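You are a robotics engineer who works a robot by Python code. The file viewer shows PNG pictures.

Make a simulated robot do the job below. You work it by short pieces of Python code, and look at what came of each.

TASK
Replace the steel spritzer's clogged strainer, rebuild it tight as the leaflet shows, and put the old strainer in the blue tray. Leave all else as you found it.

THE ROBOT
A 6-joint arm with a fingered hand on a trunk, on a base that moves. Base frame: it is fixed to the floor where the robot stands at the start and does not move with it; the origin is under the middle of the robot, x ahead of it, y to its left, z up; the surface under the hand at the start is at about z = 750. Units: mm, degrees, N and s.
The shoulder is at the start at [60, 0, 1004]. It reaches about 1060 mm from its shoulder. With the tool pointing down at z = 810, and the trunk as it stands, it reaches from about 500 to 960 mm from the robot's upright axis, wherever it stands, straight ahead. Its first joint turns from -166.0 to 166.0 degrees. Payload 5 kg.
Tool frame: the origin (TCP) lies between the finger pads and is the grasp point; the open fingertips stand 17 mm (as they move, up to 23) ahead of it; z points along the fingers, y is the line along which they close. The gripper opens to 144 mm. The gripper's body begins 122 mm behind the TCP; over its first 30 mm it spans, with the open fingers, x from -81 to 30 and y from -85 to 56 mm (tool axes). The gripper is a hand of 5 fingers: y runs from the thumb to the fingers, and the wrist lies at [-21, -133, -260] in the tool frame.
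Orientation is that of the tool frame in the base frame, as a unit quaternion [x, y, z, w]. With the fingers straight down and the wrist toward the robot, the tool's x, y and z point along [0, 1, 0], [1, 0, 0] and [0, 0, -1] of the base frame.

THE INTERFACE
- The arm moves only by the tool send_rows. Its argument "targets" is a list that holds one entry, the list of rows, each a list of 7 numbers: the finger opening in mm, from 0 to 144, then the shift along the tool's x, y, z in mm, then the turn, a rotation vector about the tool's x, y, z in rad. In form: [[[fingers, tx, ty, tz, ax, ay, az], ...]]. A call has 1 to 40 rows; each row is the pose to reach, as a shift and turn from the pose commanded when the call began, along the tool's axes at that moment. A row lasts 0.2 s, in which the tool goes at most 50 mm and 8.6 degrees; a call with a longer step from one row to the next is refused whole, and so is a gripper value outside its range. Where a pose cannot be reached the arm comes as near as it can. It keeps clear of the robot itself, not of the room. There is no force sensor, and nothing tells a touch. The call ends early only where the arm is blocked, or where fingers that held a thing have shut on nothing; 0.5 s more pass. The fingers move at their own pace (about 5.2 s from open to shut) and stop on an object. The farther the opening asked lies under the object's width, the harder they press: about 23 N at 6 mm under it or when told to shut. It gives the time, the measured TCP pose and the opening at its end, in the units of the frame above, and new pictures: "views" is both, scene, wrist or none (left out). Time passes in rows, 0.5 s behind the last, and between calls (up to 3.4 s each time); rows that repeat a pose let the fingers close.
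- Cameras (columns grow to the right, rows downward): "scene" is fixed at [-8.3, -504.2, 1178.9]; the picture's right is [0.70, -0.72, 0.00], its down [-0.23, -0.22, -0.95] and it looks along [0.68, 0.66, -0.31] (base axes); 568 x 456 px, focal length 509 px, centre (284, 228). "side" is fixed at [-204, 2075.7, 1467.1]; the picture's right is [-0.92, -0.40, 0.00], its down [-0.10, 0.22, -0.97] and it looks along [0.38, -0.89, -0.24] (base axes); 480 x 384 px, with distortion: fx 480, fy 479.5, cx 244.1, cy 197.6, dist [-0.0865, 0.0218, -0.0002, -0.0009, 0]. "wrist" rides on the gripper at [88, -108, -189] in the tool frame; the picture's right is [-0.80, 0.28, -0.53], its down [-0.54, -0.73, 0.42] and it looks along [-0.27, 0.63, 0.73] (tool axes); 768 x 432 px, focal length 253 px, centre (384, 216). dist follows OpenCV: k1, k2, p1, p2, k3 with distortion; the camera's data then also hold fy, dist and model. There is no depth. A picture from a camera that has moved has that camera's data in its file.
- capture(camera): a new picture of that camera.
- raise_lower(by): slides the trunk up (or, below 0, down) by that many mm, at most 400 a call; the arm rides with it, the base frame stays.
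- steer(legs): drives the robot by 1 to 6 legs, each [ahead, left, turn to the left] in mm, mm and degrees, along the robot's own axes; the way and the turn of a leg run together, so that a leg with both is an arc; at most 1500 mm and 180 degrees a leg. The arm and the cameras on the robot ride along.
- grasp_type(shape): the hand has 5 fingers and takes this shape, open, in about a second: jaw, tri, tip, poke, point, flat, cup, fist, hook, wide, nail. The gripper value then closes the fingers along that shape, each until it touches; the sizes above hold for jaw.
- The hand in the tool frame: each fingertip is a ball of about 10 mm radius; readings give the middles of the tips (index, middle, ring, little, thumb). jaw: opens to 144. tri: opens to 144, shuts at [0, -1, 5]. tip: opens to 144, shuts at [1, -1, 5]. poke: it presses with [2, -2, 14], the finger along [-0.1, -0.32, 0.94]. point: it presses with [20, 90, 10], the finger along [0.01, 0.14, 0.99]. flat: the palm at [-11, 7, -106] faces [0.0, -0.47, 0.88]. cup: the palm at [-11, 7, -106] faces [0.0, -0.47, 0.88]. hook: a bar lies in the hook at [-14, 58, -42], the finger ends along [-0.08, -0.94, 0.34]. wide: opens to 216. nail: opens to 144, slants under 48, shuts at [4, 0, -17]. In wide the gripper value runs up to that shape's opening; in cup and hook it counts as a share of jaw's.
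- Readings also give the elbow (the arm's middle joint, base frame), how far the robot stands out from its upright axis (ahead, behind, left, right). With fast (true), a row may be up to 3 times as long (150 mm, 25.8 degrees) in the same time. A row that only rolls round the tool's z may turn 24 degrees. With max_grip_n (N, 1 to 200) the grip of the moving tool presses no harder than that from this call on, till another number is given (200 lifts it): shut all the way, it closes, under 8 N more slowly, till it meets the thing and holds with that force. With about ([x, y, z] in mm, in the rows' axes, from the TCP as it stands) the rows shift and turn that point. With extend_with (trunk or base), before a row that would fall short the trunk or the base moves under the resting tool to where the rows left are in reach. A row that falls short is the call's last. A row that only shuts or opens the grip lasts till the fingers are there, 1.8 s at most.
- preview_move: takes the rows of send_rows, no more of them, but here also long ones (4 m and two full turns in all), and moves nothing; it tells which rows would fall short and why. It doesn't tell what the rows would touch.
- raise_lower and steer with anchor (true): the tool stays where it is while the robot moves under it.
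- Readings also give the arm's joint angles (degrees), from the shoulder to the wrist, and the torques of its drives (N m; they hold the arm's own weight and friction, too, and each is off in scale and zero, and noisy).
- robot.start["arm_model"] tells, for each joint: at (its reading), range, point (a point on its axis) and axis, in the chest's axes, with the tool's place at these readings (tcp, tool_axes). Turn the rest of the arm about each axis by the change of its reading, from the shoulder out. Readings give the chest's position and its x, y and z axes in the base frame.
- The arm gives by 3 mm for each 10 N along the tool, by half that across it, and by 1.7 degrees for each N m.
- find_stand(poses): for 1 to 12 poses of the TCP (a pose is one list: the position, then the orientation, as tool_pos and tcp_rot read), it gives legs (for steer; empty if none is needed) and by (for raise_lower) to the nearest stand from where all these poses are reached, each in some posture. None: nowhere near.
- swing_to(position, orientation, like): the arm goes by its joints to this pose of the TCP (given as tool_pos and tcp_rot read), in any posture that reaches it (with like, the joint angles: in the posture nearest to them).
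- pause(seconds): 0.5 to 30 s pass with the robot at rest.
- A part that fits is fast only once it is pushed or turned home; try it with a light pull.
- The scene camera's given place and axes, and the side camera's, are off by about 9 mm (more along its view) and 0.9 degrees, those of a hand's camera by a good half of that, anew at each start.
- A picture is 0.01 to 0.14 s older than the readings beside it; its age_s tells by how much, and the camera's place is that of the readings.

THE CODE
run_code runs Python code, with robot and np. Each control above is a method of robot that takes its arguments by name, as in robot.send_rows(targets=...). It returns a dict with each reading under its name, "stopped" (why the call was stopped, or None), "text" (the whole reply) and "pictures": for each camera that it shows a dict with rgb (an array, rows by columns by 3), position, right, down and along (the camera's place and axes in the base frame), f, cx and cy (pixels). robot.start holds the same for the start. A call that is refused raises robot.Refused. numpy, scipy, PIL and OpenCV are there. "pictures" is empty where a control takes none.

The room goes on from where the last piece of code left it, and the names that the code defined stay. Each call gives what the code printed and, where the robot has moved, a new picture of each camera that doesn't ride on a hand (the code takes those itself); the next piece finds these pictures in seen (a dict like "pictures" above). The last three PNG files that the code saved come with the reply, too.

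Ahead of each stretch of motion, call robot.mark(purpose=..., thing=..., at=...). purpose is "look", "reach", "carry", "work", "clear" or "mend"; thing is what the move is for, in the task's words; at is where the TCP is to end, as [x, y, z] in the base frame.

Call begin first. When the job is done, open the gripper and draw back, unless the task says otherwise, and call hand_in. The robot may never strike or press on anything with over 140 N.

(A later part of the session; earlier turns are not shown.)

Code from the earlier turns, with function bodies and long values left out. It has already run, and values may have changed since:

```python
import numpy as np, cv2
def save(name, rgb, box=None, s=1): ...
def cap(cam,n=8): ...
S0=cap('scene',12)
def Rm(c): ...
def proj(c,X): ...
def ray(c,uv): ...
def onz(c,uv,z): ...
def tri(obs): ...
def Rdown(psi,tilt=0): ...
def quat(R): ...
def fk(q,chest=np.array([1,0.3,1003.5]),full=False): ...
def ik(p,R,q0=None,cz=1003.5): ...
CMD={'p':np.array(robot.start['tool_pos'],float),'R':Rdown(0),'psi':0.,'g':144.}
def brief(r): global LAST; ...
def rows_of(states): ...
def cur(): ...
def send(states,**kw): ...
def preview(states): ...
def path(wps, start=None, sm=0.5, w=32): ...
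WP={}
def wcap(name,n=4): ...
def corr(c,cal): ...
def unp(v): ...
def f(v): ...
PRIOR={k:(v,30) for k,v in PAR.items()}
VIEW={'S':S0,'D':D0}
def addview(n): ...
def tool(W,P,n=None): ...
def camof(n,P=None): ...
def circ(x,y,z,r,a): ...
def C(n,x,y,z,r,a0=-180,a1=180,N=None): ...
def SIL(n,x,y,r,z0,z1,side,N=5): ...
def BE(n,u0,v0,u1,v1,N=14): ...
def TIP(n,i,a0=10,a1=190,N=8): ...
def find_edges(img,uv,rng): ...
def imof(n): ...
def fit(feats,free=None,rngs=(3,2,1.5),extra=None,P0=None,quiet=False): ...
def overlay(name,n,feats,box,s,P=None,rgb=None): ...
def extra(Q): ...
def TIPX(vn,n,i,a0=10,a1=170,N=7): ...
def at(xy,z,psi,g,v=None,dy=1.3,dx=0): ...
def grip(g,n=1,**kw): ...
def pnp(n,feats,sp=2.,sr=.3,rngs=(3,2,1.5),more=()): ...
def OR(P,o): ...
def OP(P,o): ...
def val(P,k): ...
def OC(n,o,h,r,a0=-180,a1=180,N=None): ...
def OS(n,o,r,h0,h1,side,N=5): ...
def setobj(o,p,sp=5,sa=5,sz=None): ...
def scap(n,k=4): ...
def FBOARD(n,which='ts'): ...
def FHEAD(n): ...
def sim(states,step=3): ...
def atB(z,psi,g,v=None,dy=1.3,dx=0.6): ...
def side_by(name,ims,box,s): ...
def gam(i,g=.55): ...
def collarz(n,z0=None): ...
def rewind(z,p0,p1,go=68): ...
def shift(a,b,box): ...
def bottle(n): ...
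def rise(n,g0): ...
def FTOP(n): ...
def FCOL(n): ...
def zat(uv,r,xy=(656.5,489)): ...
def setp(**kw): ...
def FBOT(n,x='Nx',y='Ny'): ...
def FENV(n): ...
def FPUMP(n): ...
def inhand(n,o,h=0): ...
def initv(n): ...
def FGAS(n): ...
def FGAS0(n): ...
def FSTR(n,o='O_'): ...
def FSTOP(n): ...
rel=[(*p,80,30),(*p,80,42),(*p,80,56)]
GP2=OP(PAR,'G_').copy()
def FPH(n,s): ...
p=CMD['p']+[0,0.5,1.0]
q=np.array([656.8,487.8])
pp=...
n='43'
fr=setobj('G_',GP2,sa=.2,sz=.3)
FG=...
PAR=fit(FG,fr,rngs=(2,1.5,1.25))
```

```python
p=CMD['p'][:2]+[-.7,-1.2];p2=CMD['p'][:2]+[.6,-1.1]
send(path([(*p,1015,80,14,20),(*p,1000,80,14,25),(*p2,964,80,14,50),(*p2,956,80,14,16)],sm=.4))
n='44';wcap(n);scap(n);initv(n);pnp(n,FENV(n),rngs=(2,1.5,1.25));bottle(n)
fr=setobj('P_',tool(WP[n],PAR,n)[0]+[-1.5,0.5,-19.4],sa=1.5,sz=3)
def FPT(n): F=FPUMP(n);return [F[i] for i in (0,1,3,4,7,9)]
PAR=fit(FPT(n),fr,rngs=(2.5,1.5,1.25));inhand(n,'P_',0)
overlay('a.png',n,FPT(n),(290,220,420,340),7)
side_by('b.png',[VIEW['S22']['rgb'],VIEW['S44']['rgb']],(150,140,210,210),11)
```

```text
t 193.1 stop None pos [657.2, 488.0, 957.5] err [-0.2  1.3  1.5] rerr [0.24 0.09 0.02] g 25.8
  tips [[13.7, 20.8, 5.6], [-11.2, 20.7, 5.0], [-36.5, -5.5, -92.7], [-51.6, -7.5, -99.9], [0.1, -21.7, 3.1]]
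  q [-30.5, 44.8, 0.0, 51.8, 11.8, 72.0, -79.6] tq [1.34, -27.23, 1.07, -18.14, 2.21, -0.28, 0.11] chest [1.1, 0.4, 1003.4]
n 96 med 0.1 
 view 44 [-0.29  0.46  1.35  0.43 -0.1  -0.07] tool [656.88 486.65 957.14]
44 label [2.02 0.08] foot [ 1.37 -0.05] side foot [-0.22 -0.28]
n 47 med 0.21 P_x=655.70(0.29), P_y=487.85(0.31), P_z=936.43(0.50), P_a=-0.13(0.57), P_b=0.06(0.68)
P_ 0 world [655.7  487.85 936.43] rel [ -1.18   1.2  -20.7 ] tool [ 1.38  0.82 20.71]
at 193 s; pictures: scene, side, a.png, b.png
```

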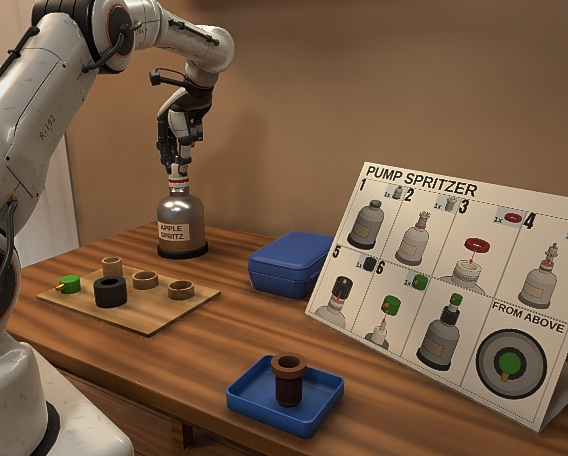

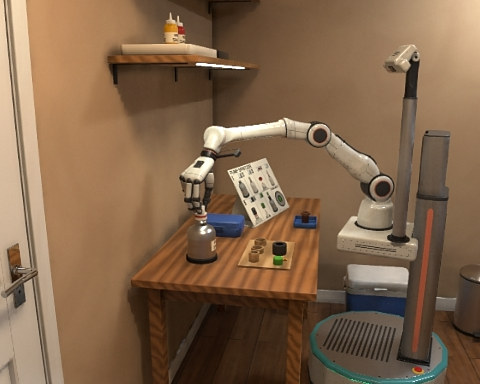

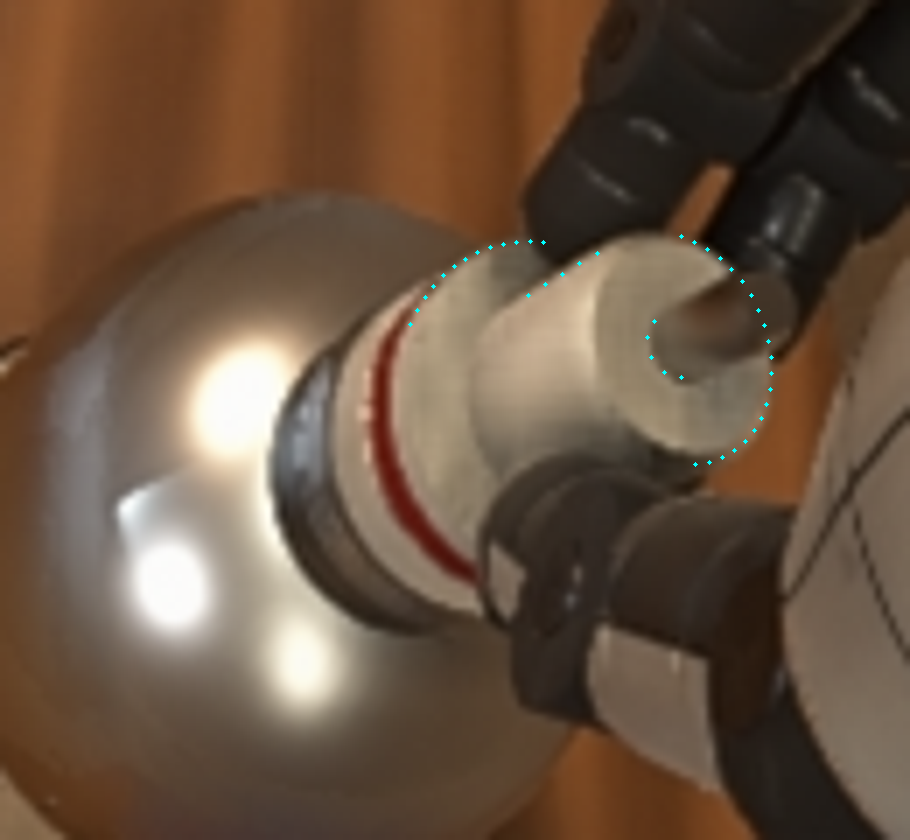

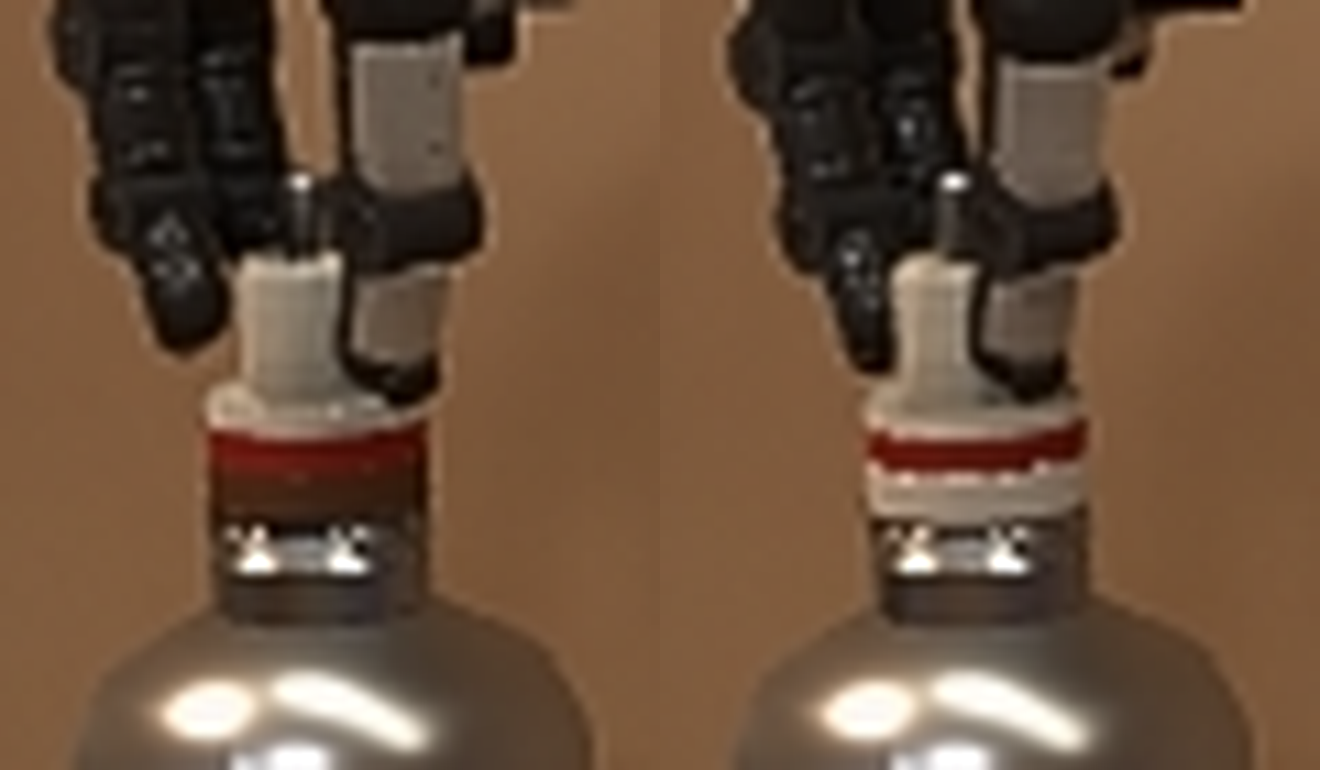

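```python
robot.mark(purpose='clear',thing="spritzer's pump",at=[657,488,1016])
p=CMD['p']+[.5,.3,-.3]
rel=[(*p,80,14),(*p,80,28),(*p,80,46)]
send(rel+list(path([(p[0],p[1],1016,80,60,110)],start=rel[-1],sm=.4)))
n='45';wcap(n);scap(n);initv(n);pnp(n,FENV(n),rngs=(2,1.5,1.25))
fr=setobj('P_',[656.2,488.2,937],sa=.5,sz=1)
F=FPH(n,'S45')[:-2]
PAR=fit(F,fr,rngs=(2.5,1.5,1.25));PP=OP(PAR,'P_').copy()
overlay('c.png',n,F,(290,220,420,340),6)
n='21';initv(n);pnp(n,[BE(n,-1,-.95,-1,.95,24),BE(n,-.95,1,-.6,1,6),C(n,'nx','ny','nz','nri')],rngs=(2.5,1.5,1.25))
fr=setobj('K_',[383.3,335,757.2],sa=.1,sz=.4)
def FKB(n,s): return [OC(n,'K_',40,28.3,-240,-90),OC(n,'K_',40,16.3,-170,170),OC(s,'K_',0,28.3,-70,70),OS(s,'K_',28.4,3,36,-1),OS(s,'K_',28.4,3,36,1),OC(s,'K_',40,28.3,110,250)]
PAR=fit(FKB('21','S45')+FKB('34','S45')[:2],fr,rngs=(4,2.5,1.5,1.25));KP=OP(PAR,'K_').copy()
overlay('a.png','21',FKB('21','S45'),(290,220,420,340),5,rgb=gam(WP['21']['rgb']))
```

```text
t 196.0 stop None pos [658.8, 488.8, 1014.6] err [ 0.9  1.8 -1.4] rerr [0.12 0.1  0.02] g 58.9
  tips [[12.6, 39.6, 6.1], [-11.8, 40.4, 5.8], [-36.1, -9.9, -77.5], [-50.7, -12.0, -88.2], [-0.5, -41.2, 3.8]]
  q [-30.5, 46.4, 0.0, 41.0, 6.1, 81.9, -77.9] tq [1.16, -26.89, 1.19, -19.3, 2.24, -0.31, 0.04] chest [1.2, 0.5, 1003.3]
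n 97 med 0.09 
 view 45 [ 0.43  1.51 -0.48  0.3  -0.14 -0.08] tool [ 658.1   488.   1015.31]
n 58 med 0.17 P_x=655.76(0.21), P_y=488.20(0.23), P_z=936.52(0.32), P_a=0.65(0.40), P_b=0.05(0.39)
n 58 med 0.12 
 view 21 [-1.5   1.05 -1.29 -0.2   0.27 -0.05] tool [381.04 333.26 828.5 ]
n 183 med 0.33 K_x=383.74(0.10), K_y=333.30(0.13), K_z=758.23(0.14), K_a=-0.02(0.10), K_b=0.03(0.10)
at 196 s; pictures: scene, side, c.png, a.png
```

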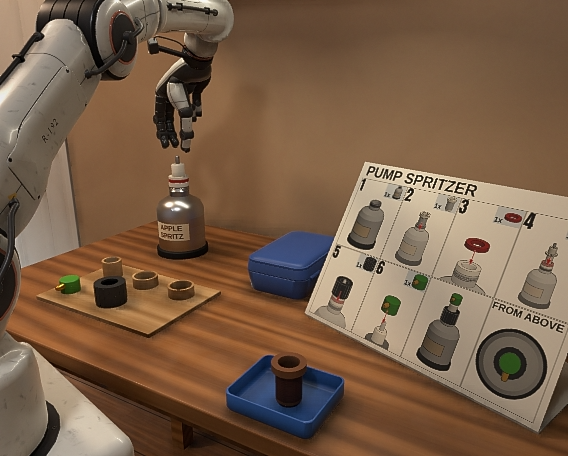

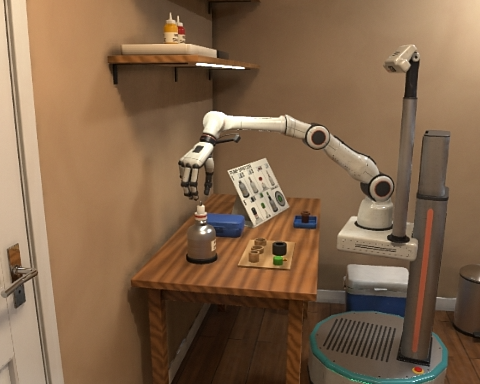

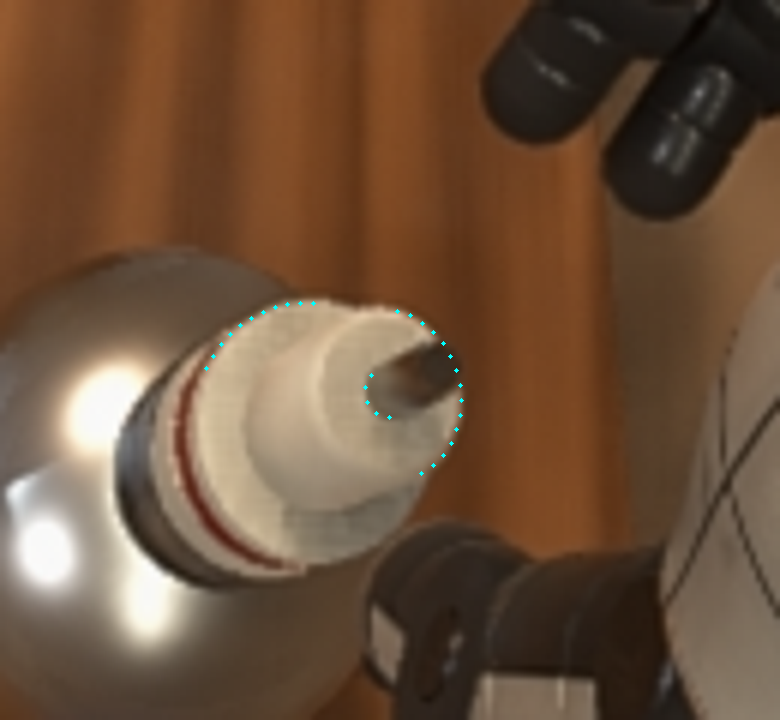

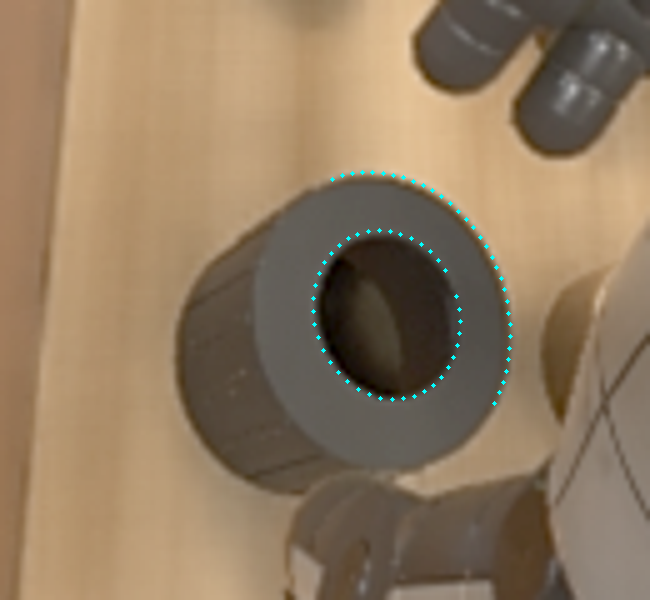

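```python
robot.mark(purpose='reach',thing="spritzer's black collar",at=[384,333,784])
q=np.array([384.6,332.0])
send(path([(600,470,1014,80,66,160),(q[0]+22,q[1]+12,885,80,74,230),(*q,840,80,74,160),(*q,784,80,70,75)]))
n='46';wcap(n);scap(n);initv(n)
pnp(n,[BE(n,-1,-.95,-1,.95,24),BE(n,-.95,1,-.6,1,6),OC(n,'K_',40,16.3,-170,60),OC(n,'K_',0,28.3,-60,60)],rngs=(2.5,1.5,1.25))
X,rl=inhand(n,'K_',20)
assert np.linalg.norm(rl[:2])<3
robot.mark(purpose='carry',thing="spritzer's black collar",at=[657,488,936])
p=CMD['p']+[rl[0]+.4,rl[1]-.3,0]
pp=[(*p,80,66),(*p,80,40),(*p,80,40)]
q=np.array([656.6,487.0])
pp+=list(path([(*(p+[0,0,5]),80,40,25),(p[0],p[1],850,80,40,140),(460,380,975,80,40,230),(605,465,1036,80,40,220),(*q,1034,82,40,130),(*q,1005,86,40,70),(*q,971,95,40,60)],start=pp[-1]))
send(pp,max_grip_n=14)
n='47';wcap(n);scap(n);initv(n);pnp(n,FENV(n)+[C(n,'tx','ty','tz','tri')],rngs=(2,1.5,1.25))
fr=setobj('K_',tool(WP[n],PAR,n)[0]+[0,0,-25],sa=3,sz=3)
FK=FCOL(n)+[OS(n,'K_',28.5,5,35,-1),OC('S'+n,'K_',0,28.3,45,75,4)]
PAR=fit(FK,fr,rngs=(2.5,1.5,1.25));inhand(n,'K_',40);X,rl=inhand(n,'K_',0)
overlay('a.png',n,FK,(290,220,430,340),7,rgb=gam(WP[n]['rgb']))
overlay('b.png','S'+n,FK,(150,130,210,210),11,rgb=gam(VIEW['S'+n]['rgb']))
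```

```text
t 199.5 stop None pos [384.4, 332.3, 783.4] err [-0.2  0.3 -0.6] rerr [0.12 0.1  0.02] g 70.5
  tips [[12.4, 45.5, 5.9], [-11.8, 45.6, 6.6], [-36.1, -9.9, -77.5], [-50.7, -12.0, -88.2], [-0.2, -44.9, 5.0]]
  q [-31.4, 9.4, 0.0, 133.2, 61.1, 33.6, -117.8] tq [0.23, -14.47, 0.34, -14.15, 1.35, 0.95, 0.02] chest [0.1, 1.5, 1003.4]
n 88 med 0.15 
 view 46 [-1.17  2.44 -2.1   0.27 -0.81  0.02] tool [383.2  333.93 781.69]
K_ 20 world [383.75 333.31 778.23] rel [ 0.55 -0.62 -3.45] tool [-0.61 -0.54  3.46]
t 206.1 stop None pos [655.7, 487.8, 970.3] err [-0.9  0.8 -0.7] rerr [-0.    0.11 -0.07] g 49.9
  tips [[12.1, 34.6, 5.0], [-12.9, 34.4, 5.2], [-36.0, -6.2, -93.0], [-53.4, -6.5, -99.1], [0.4, -35.6, 3.8]]
  q [-29.5, 55.1, 0.0, 32.3, 6.4, 92.8, -96.1] tq [1.44, -28.14, 0.16, -17.93, 2.69, 0.26, 0.07] chest [1.5, 2.2, 1004.6]
n 133 med 0.09 
 view 47 [-1.41  0.75 -1.22  0.16 -0.08 -0.22] tool [654.96 487.24 969.57]
n 95 med 0.32 K_x=653.59(0.15), K_y=488.45(0.35), K_z=945.55(0.32), K_a=-0.17(0.33), K_b=0.19(0.23)
K_ 40 world [653.73 488.57 985.55] rel [-1.23  1.33 15.98] tool [  1.09   1.47 -15.97]
K_ 0 world [653.59 488.45 945.55] rel [ -1.36   1.22 -24.02] tool [ 1.3   1.26 24.03]
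at 206 s; pictures: scene, side, a.png, b.png
```

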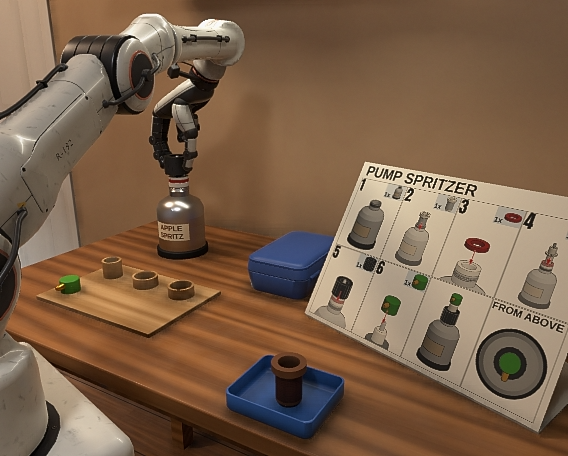

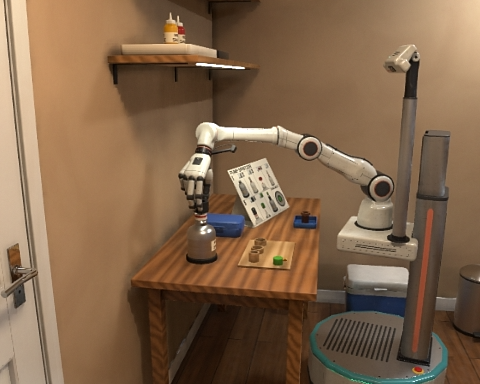

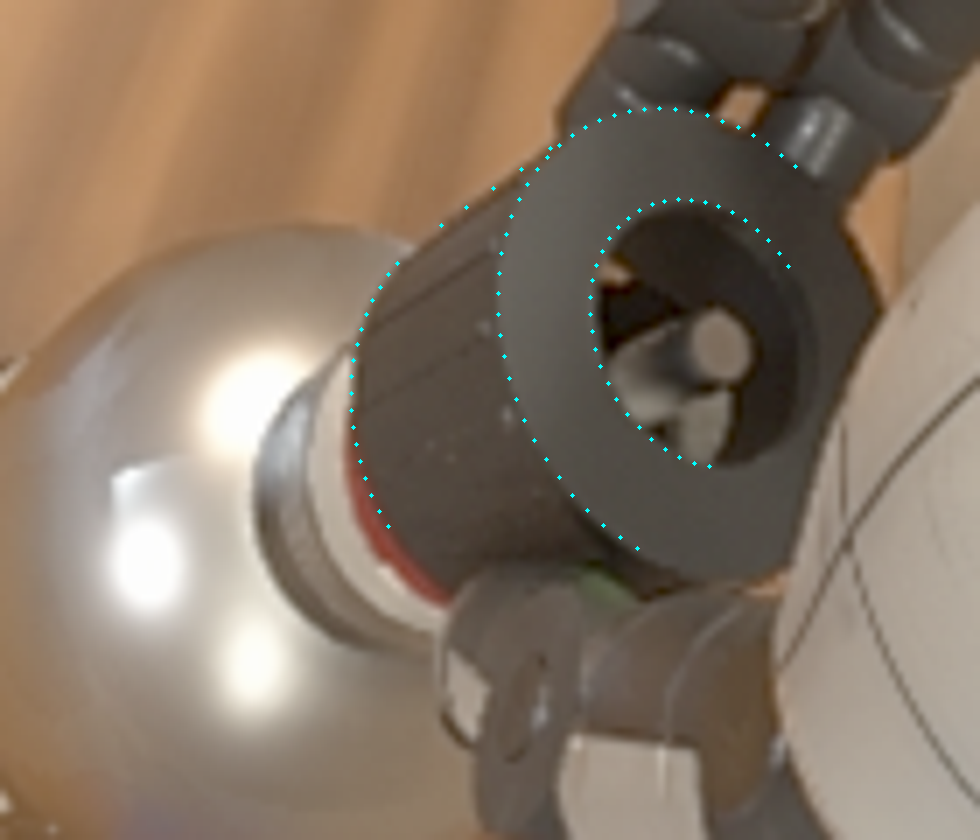

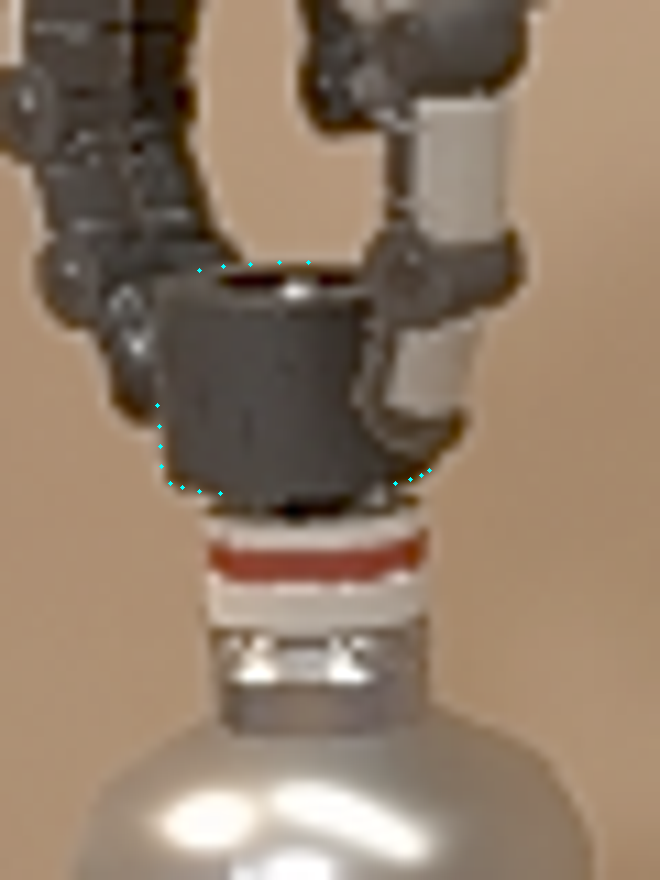

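```python
p=CMD['p'][:2]+[2.3,-.4]
send(path([(*p,966,95,40,20),(*p,952,95,40,22),(p[0]+.3,p[1]+.2,938,95,40,26),(p[0]+.3,p[1]+.2,933.2,95,40,14)],sm=.4))
n='48';wcap(n);scap(n);initv(n);pnp(n,FENV(n)+[C(n,'tx','ty','tz','tri')],rngs=(2,1.5,1.25));bottle(n)
def rise2(n,g0,dz=24):
    W=WP[n];ax=tool(W,PAR,n)[0]+W['cR']@np.array([.6,.8,0])
    fr=setobj('K_',[ax[0],ax[1],ax[2]-dz],sp=3,sa=.3,sz=.5)
    PAR['ptop']=40+g0;PRIOR['ptop']=(60,30)
    F=[OC(n,'K_',40,15.2,-70,70),OC(n,'K_',40,28.3,-75,40),OC(n,'K_','ptop',15.,-60,60)]
    P=fit(F,fr+['ptop'],rngs=(2.5,2,1.5),quiet=True);return round(P['ptop']-40,2)
print(rise2(n,20.5))
side_by('a.png',[gam(WP['17']['rgb']),gam(WP[n]['rgb'])],(300,200,440,350),5)
side_by('b.png',[VIEW['S17']['rgb'],VIEW['S'+n]['rgb']],(130,120,230,270),6)
```

```text
t 208.6 stop None pos [657.7, 487.7, 933.3] err [-1.5  0.9  0.1] rerr [0.1  0.23 0.04] g 49.8
  tips [[13.1, 35.4, 4.9], [-11.8, 34.4, 4.5], [-36.0, -6.2, -93.0], [-53.4, -6.5, -99.1], [0.4, -35.6, 3.8]]
  q [-29.4, 54.9, 0.0, 37.6, 9.4, 87.4, -97.1] tq [3.49, -27.42, 0.88, -18.66, 2.01, -0.48, -0.18] chest [1.2, 2.1, 1004.7]
n 139 med 0.1 
 view 48 [-1.59  1.51  1.2   0.25 -0.08 -0.18] tool [657.38 487.8  934.19]
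48 label [2.03 0.07] foot [ 1.34 -0.03] side foot [-0.25 -0.28]
19.64
at 209 s; pictures: scene, side, a.png, b.png
```

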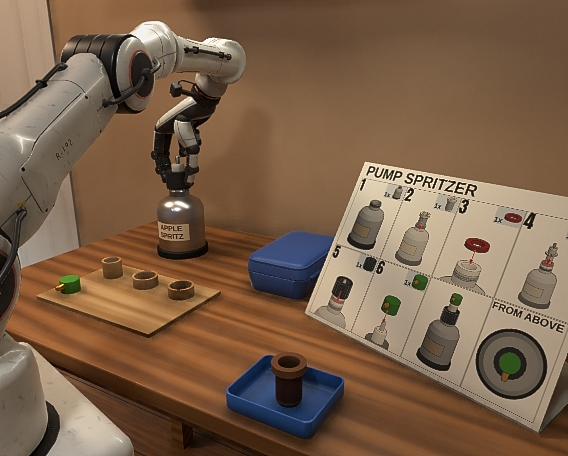

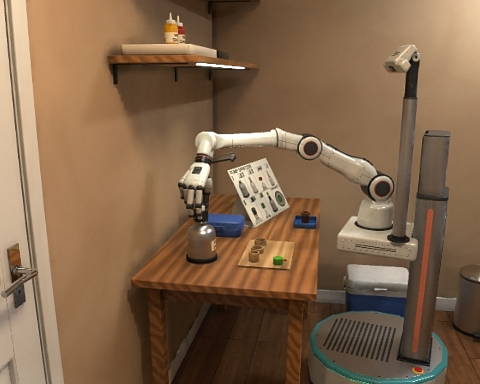

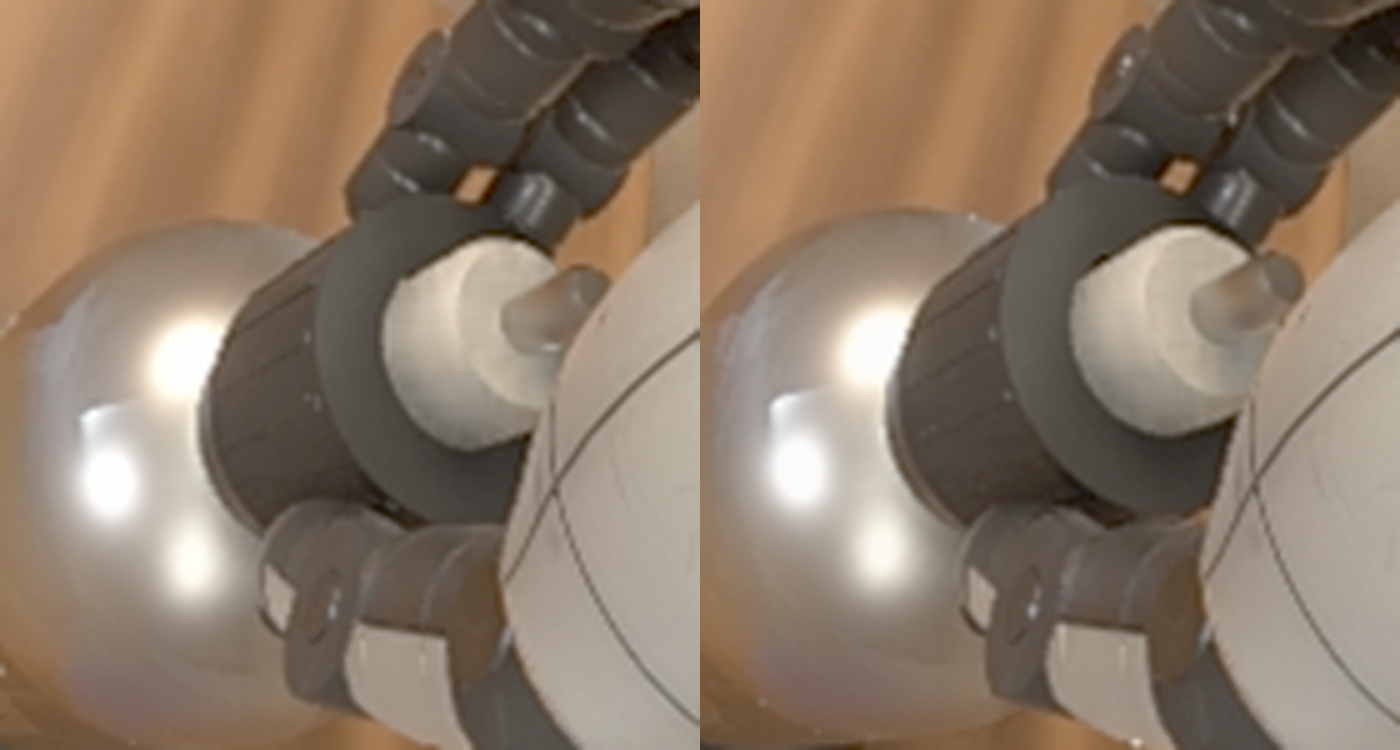

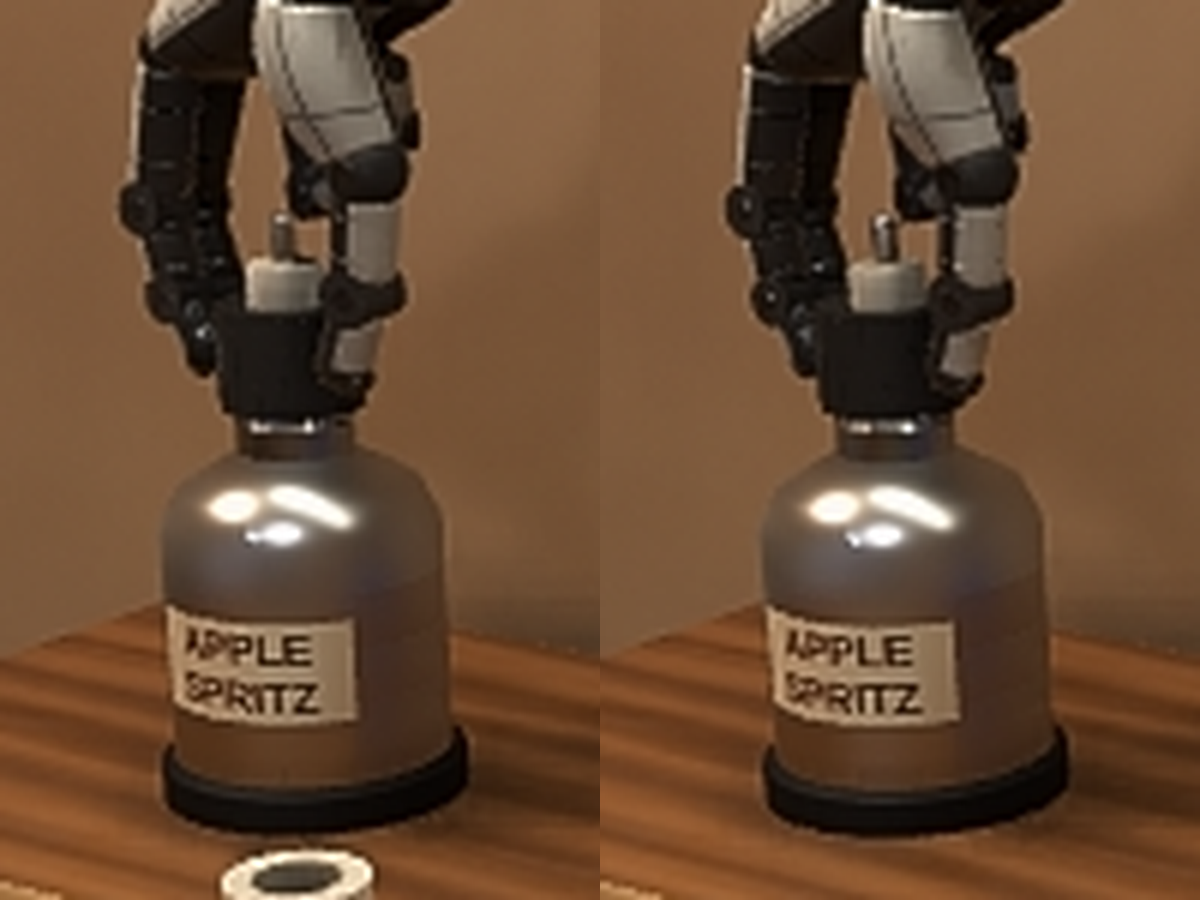

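```python
robot.mark(purpose='work',thing="spritzer's black collar",at=[657,488,931])
B=np.array([657.2,488.0])
pp=path([atB(929.8,92,40,10,dy=1.1,dx=1.1),at([657.6,488.6],931,30,40,50,dy=1.1,dx=1.1),at([657.6,489.4],930.6,-30,40,50,dy=1.1,dx=1.1)],w=40,sm=.4)
send(pp,max_grip_n=200)
def look(n,g0):
    wcap(n);scap(n);initv(n);bottle(n);print('pump shows',rise2(n,g0))
n='49';look(n,21)
side_by('a.png',[gam(WP['7']['rgb']),gam(WP[n]['rgb'])],(300,200,440,350),5)
side_by('b.png',[VIEW['S48']['rgb'],VIEW['S'+n]['rgb']],(130,120,230,270),6)
print(rise2('7',30,26.8))
```

```text
t 212.7 stop None pos [654.8, 490.2, 933.3] err [-1.3  1.2  2.7] rerr [ 0.29 -0.5   0.16] g 48.5
  tips [[13.5, 34.2, 5.5], [-11.8, 34.4, 4.5], [-36.1, -5.4, -93.2], [-53.4, -6.5, -99.1], [-1.3, -34.8, 4.1]]
  q [-48.9, 50.2, 0.0, 46.1, -65.0, 92.9, 57.3] tq [1.94, -25.01, 0.64, -16.57, -3.23, -1.29, 0.12] chest [-0.1, 2.2, 1002.5]
49 label [2.25 0.09] foot [ 1.03 -0.02] side foot [ 0.06 -0.09]
pump shows 22.19
30.25
at 213 s; pictures: scene, side, a.png, b.png
```

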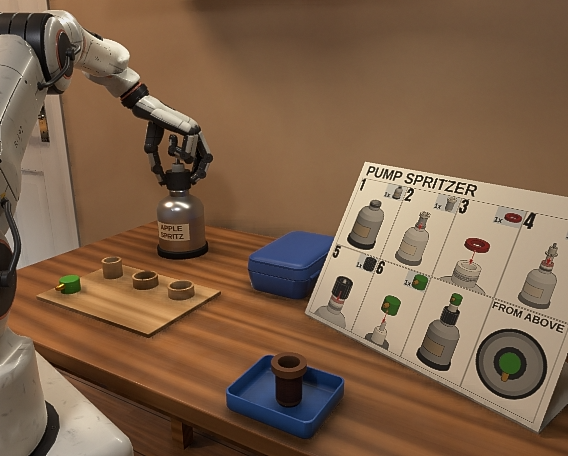

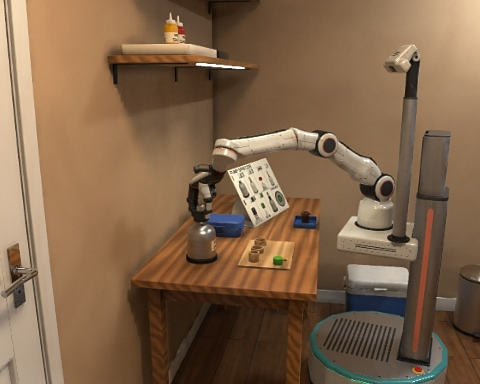

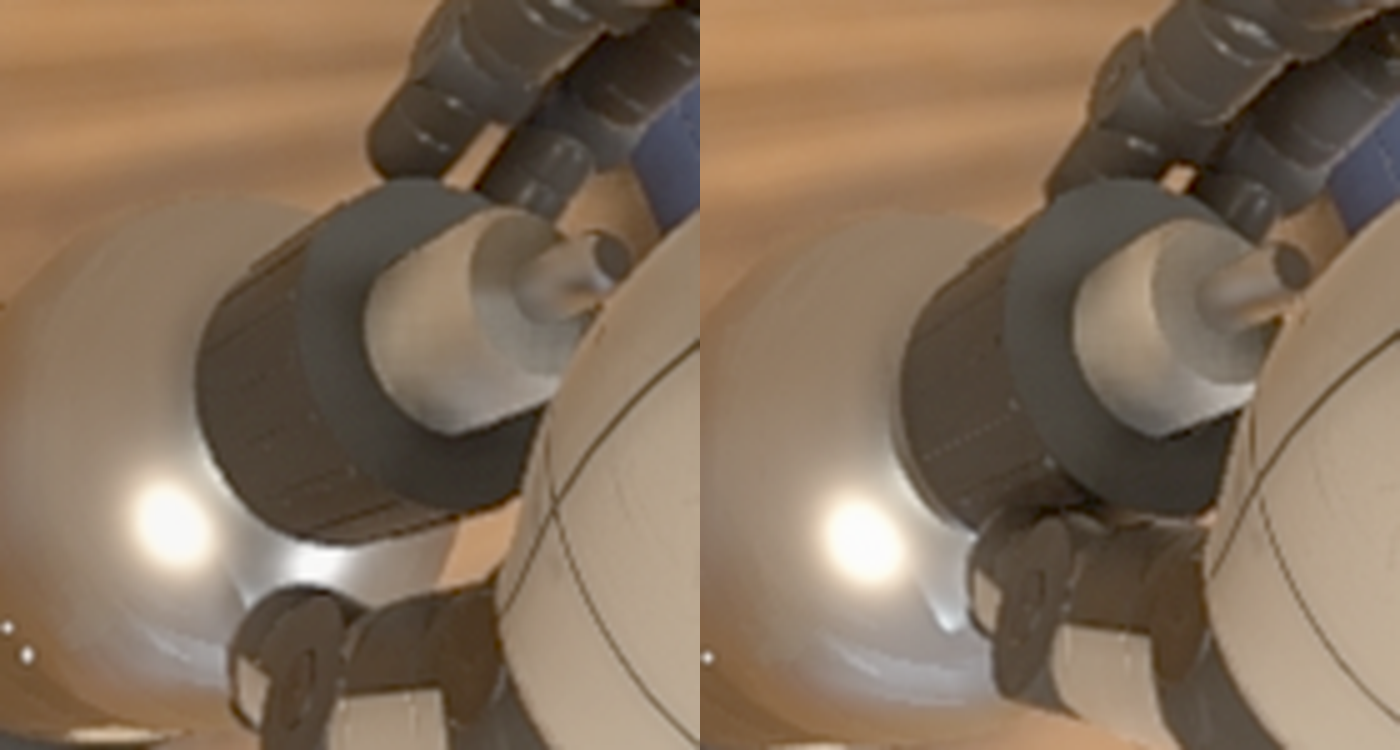

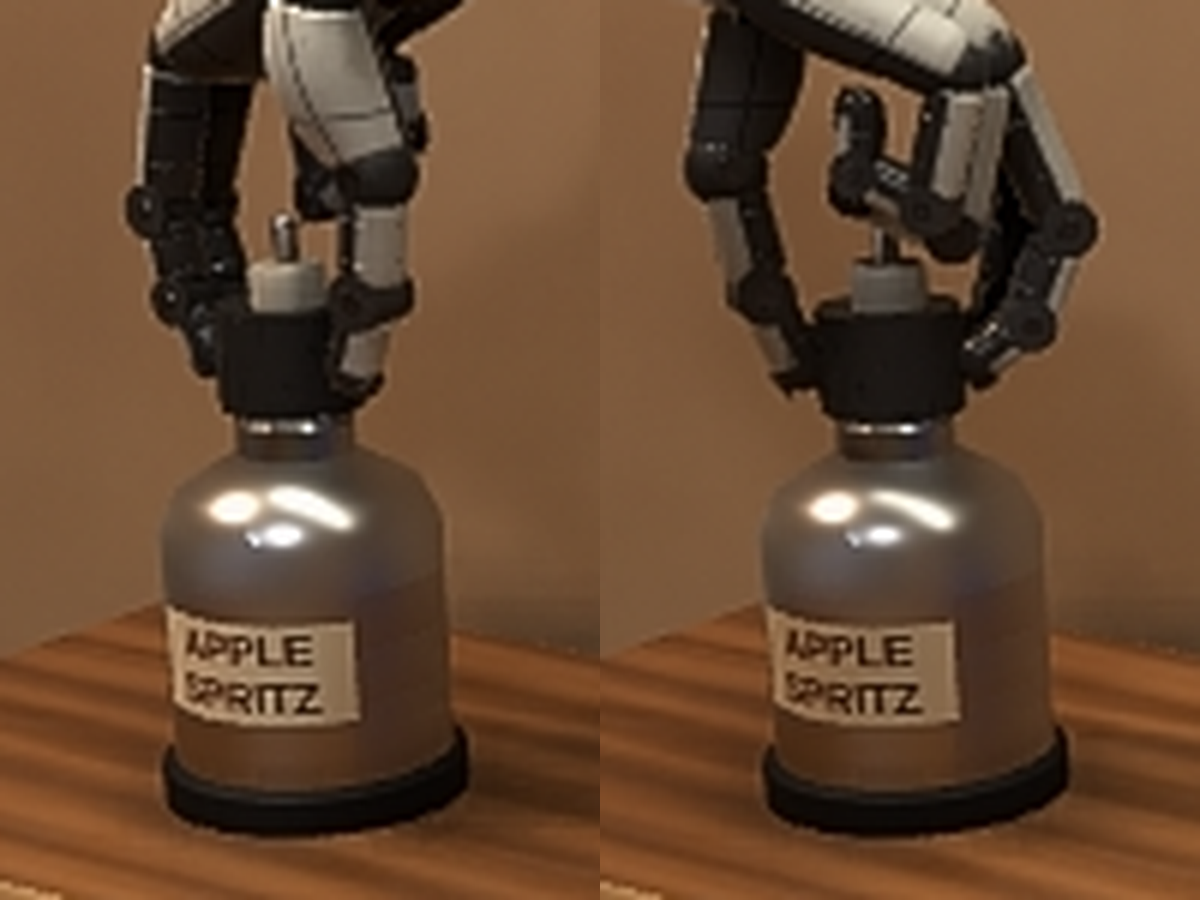

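```python
B=np.array([656.9,488.3])
def stroke_cw(z,end=-30):
    pp=rewind(z,CMD['psi'],95)
    pp+=list(path([atB(z-1.2,80,40,50),atB(z-1.0-(95-end)/120,end,40,50)],start=pp[-1],w=41,sm=.4))
    robot.mark(purpose='work',thing="spritzer's black collar",at=[657,488,float(z-1)])
    send(pp)
shows=22.2;z=934.3
for k in range(3):
    stroke_cw(z);z-=1.04;n=str(50+k);look(n,shows+1.04);s=rise2(n,shows+1.04,26)
    lab=shift(S0['rgb'],VIEW['S'+n]['rgb'],(160,220,192,243))[0]
    if s<shows+.45 or abs(lab-2.2)>1.2: print('check');break
    shows=s
side_by('a.png',[gam(WP['49']['rgb']),gam(WP[n]['rgb'])],(300,200,440,350),5)
side_by('b.png',[VIEW['S49']['rgb'],VIEW['S'+n]['rgb']],(130,120,230,270),6)
```

```text
t 221.8 stop None pos [654.9, 489.5, 934.4] err [-1.67 -0.03  1.64] rerr [0.1  0.06 0.  ] g 49.2
  tips [[12.9, 32.6, 5.4], [-12.9, 34.6, 4.3], [-36.1, -5.4, -93.2], [-53.2, -7.6, -100.3], [-1.1, -36.3, 3.5]]
  q [-48.7, 51.0, 0.0, 44.4, -65.1, 94.2, 56.0] tq [2.52, -25.88, 0.31, -17.99, -3.94, -1.83, 0.36] chest [-0.1, 2.1, 1002.5]
50 label [2.24 0.09] foot [ 1.04 -0.01] side foot [ 0.05 -0.1 ]
pump shows 23.05
t 230.8 stop None pos [655.5, 489.6, 934.0] err [-1.07  0.07  2.28] rerr [0.2  0.11 0.  ] g 48.8
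  tips [[12.5, 34.1, 5.0], [-12.9, 34.6, 4.3], [-36.1, -5.4, -93.2], [-53.2, -7.6, -100.3], [-1.8, -34.6, 4.7]]
  q [-48.8, 51.4, 0.0, 43.7, -65.3, 94.8, 55.7] tq [0.82, -26.2, 0.72, -17.5, -3.17, -2.06, 0.47] chest [-0.1, 1.9, 1002.4]
51 label [2.23 0.06] foot [ 1.03 -0.02] side foot [ 0.01 -0.1 ]
pump shows 24.01
t 239.6 stop None pos [655.0, 489.6, 933.1] err [-1.57  0.07  2.42] rerr [ 0.16 -0.04  0.16] g 50.2
  tips [[12.5, 34.1, 5.0], [-12.9, 34.6, 4.3], [-35.2, -5.9, -93.0], [-53.2, -7.6, -100.3], [-1.2, -36.3, 3.5]]
  q [-48.8, 50.7, 0.0, 45.1, -65.0, 93.5, 56.6] tq [0.44, -26.03, 1.19, -18.08, -3.33, -1.74, 0.31] chest [-0.1, 2.1, 1002.5]
52 label [2.23 0.06] foot [ 1.04 -0.03] side foot [ 0.02 -0.08]
pump shows 25.56
at 240 s; pictures: scene, side, a.png, b.png
```

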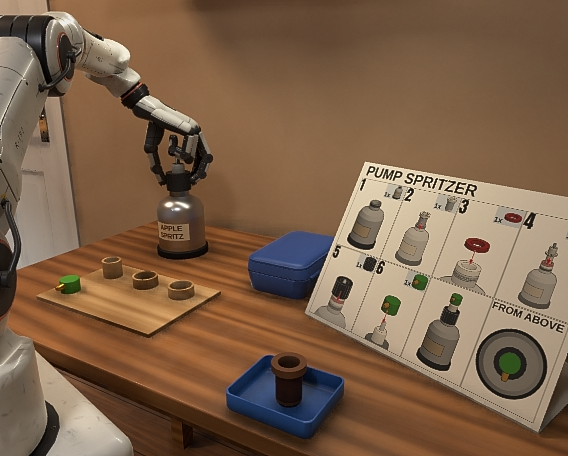

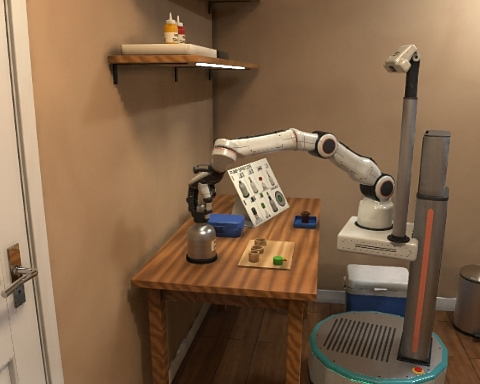

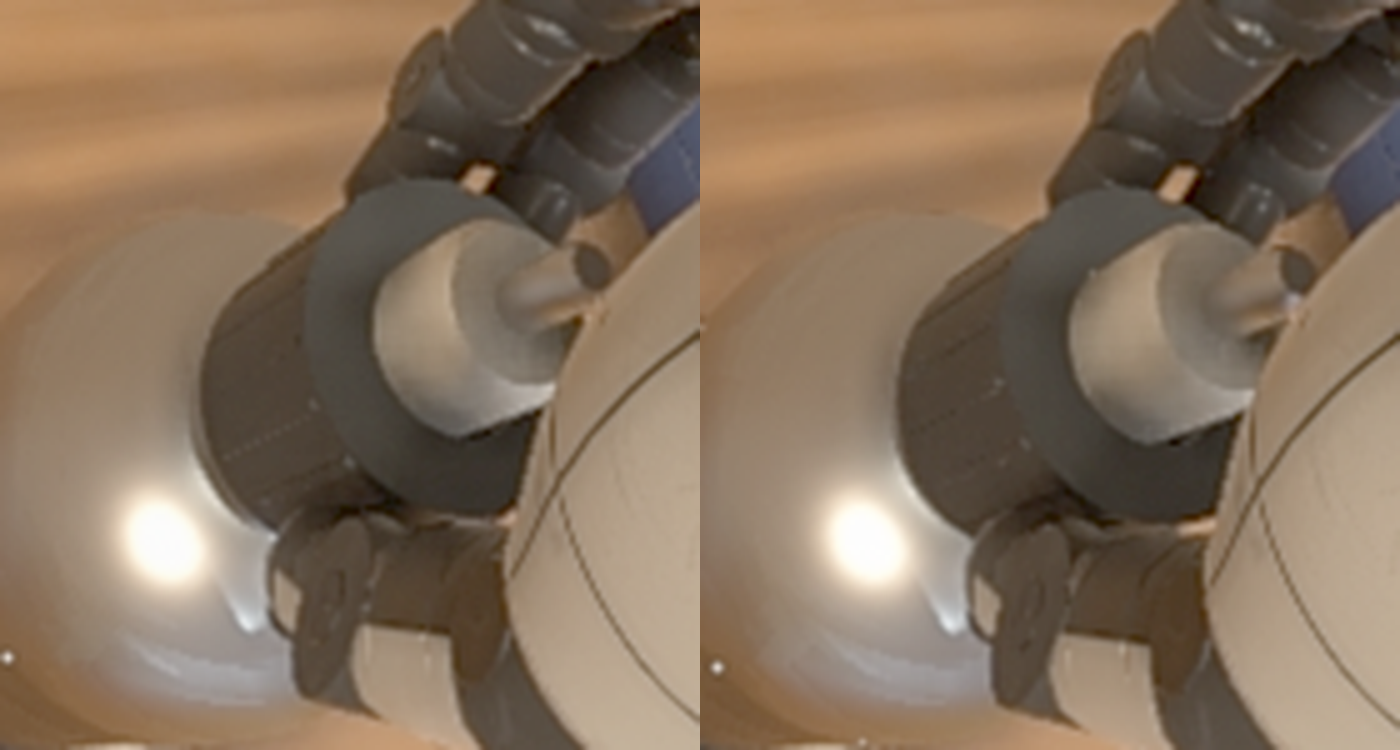

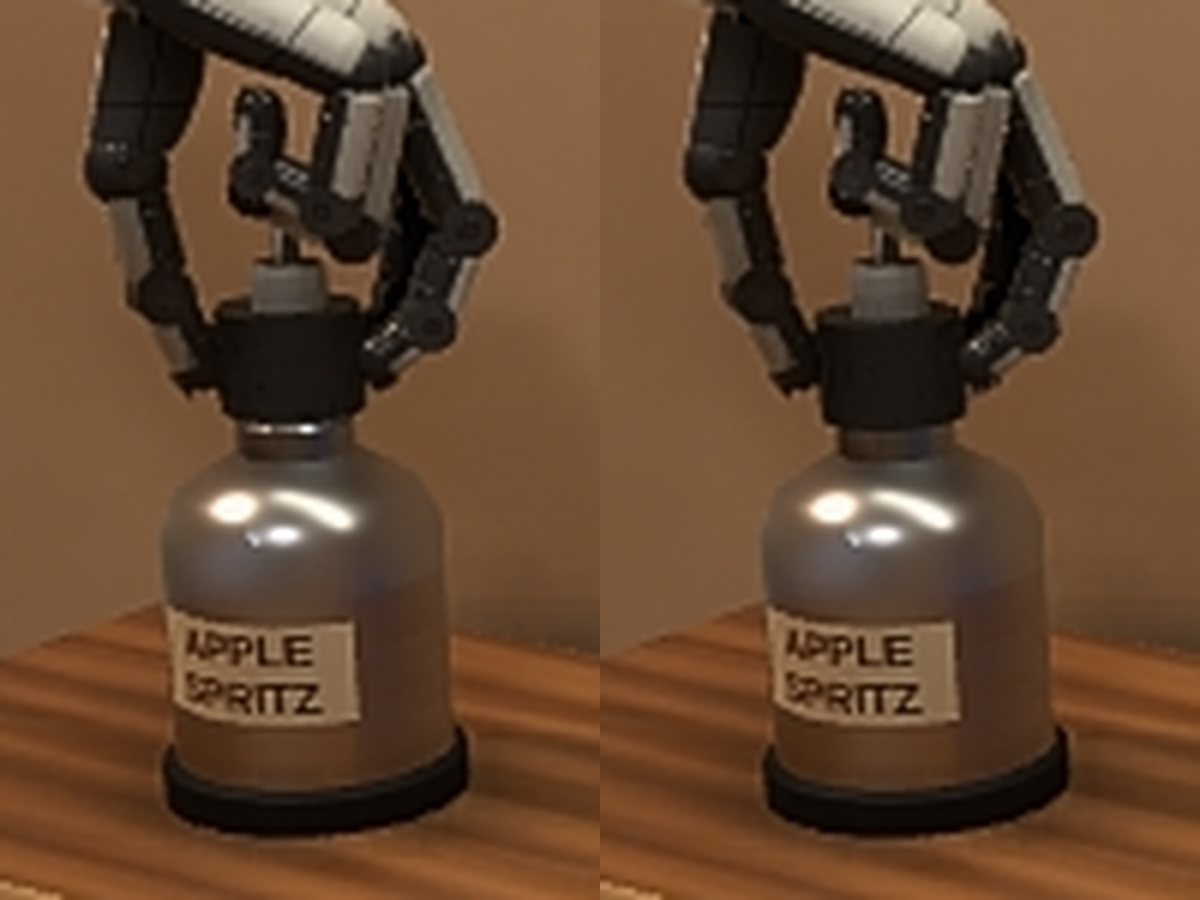

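```python
for k in range(3,6):
    stroke_cw(z);z-=1.04;n=str(50+k);look(n,shows+1.04);s=rise2(n,shows+1.04,26)
    lab=shift(S0['rgb'],VIEW['S'+n]['rgb'],(160,220,192,243))[0]
    if s<shows+.3 or abs(lab-2.2)>1.2: print('check');break
    shows=s
def collarz2(n,z0):
    P=dict(PAR);P['K_z']=z0;PRIOR['K_z']=(z0,30)
    a=fit([C('S'+n,'Nx','Ny','K_z','cr',-45,45,12)],['K_z'],rngs=(2,1.5),P0=P,quiet=True)['K_z']
    P['K_z']=z0+40;b=fit([C('S'+n,'Nx','Ny','K_z','pr',-50,50,10)],['K_z'],rngs=(2,1.5),P0=P,quiet=True)['K_z']
    return round(a,2),round(b,2)
for m,z0 in [('7',900.3),('52',905),('53',904),('54',903),(n,902)]:print(m,collarz2(m,z0))
side_by('b.png',[VIEW['S7']['rgb'],VIEW['S'+n]['rgb']],(130,120,230,270),6)
```

```text
t 248.4 stop None pos [656.2, 489.5, 931.4] err [-0.37 -0.03  1.76] rerr [ 0.33 -0.34  0.16] g 48.2
  tips [[13.2, 33.4, 4.8], [-11.8, 34.1, 5.1], [-36.0, -6.3, -93.6], [-53.2, -7.6, -100.3], [-1.2, -36.2, 3.9]]
  q [-48.8, 50.6, 0.0, 45.5, -65.0, 93.1, 57.2] tq [1.33, -26.69, 0.24, -17.83, -3.48, -1.83, 0.31] chest [-0.0, 2.1, 1002.4]
53 label [2.25 0.05] foot [ 1.02 -0.05] side foot [ 0.02 -0.08]
pump shows 26.22
t 257.5 stop None pos [656.0, 491.2, 930.9] err [-0.57  1.67  2.3 ] rerr [ 0.06 -0.1  -0.1 ] g 48.8
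  tips [[11.8, 33.6, 6.0], [-12.7, 34.2, 5.1], [-35.3, -6.3, -93.2], [-51.9, -8.1, -100.2], [-1.6, -36.2, 4.8]]
  q [-48.8, 51.1, 0.0, 44.8, -65.1, 93.9, 56.7] tq [1.24, -28.1, 0.49, -19.67, -4.15, -1.91, 0.34] chest [0.2, 2.3, 1002.4]
54 label [2.28 0.03] foot [ 1.04 -0.05] side foot [-0.02 -0.09]
pump shows 27.62
t 266.7 stop None pos [656.2, 491.4, 930.4] err [-0.37  1.87  2.84] rerr [ 0.11 -0.2  -0.1 ] g 48.7
  tips [[12.1, 34.1, 4.7], [-12.7, 34.2, 5.1], [-35.5, -6.1, -93.9], [-52.7, -8.1, -99.8], [-0.7, -35.3, 4.2]]
  q [-48.8, 51.2, 0.0, 44.8, -65.1, 93.7, 56.8] tq [1.41, -26.79, 0.71, -16.88, -3.31, -1.82, 0.28] chest [0.1, 2.1, 1002.4]
55 label [2.27 0.05] foot [ 1.04 -0.04] side foot [-0.02 -0.11]
pump shows 27.96
7 (np.float64(900.39), np.float64(940.77))
52 (np.float64(905.28), np.float64(945.89))
53 (np.float64(904.61), np.float64(944.55))
54 (np.float64(903.13), np.float64(944.13))
55 (np.float64(902.28), np.float64(942.42))
at 267 s; pictures: scene, side, b.png
```

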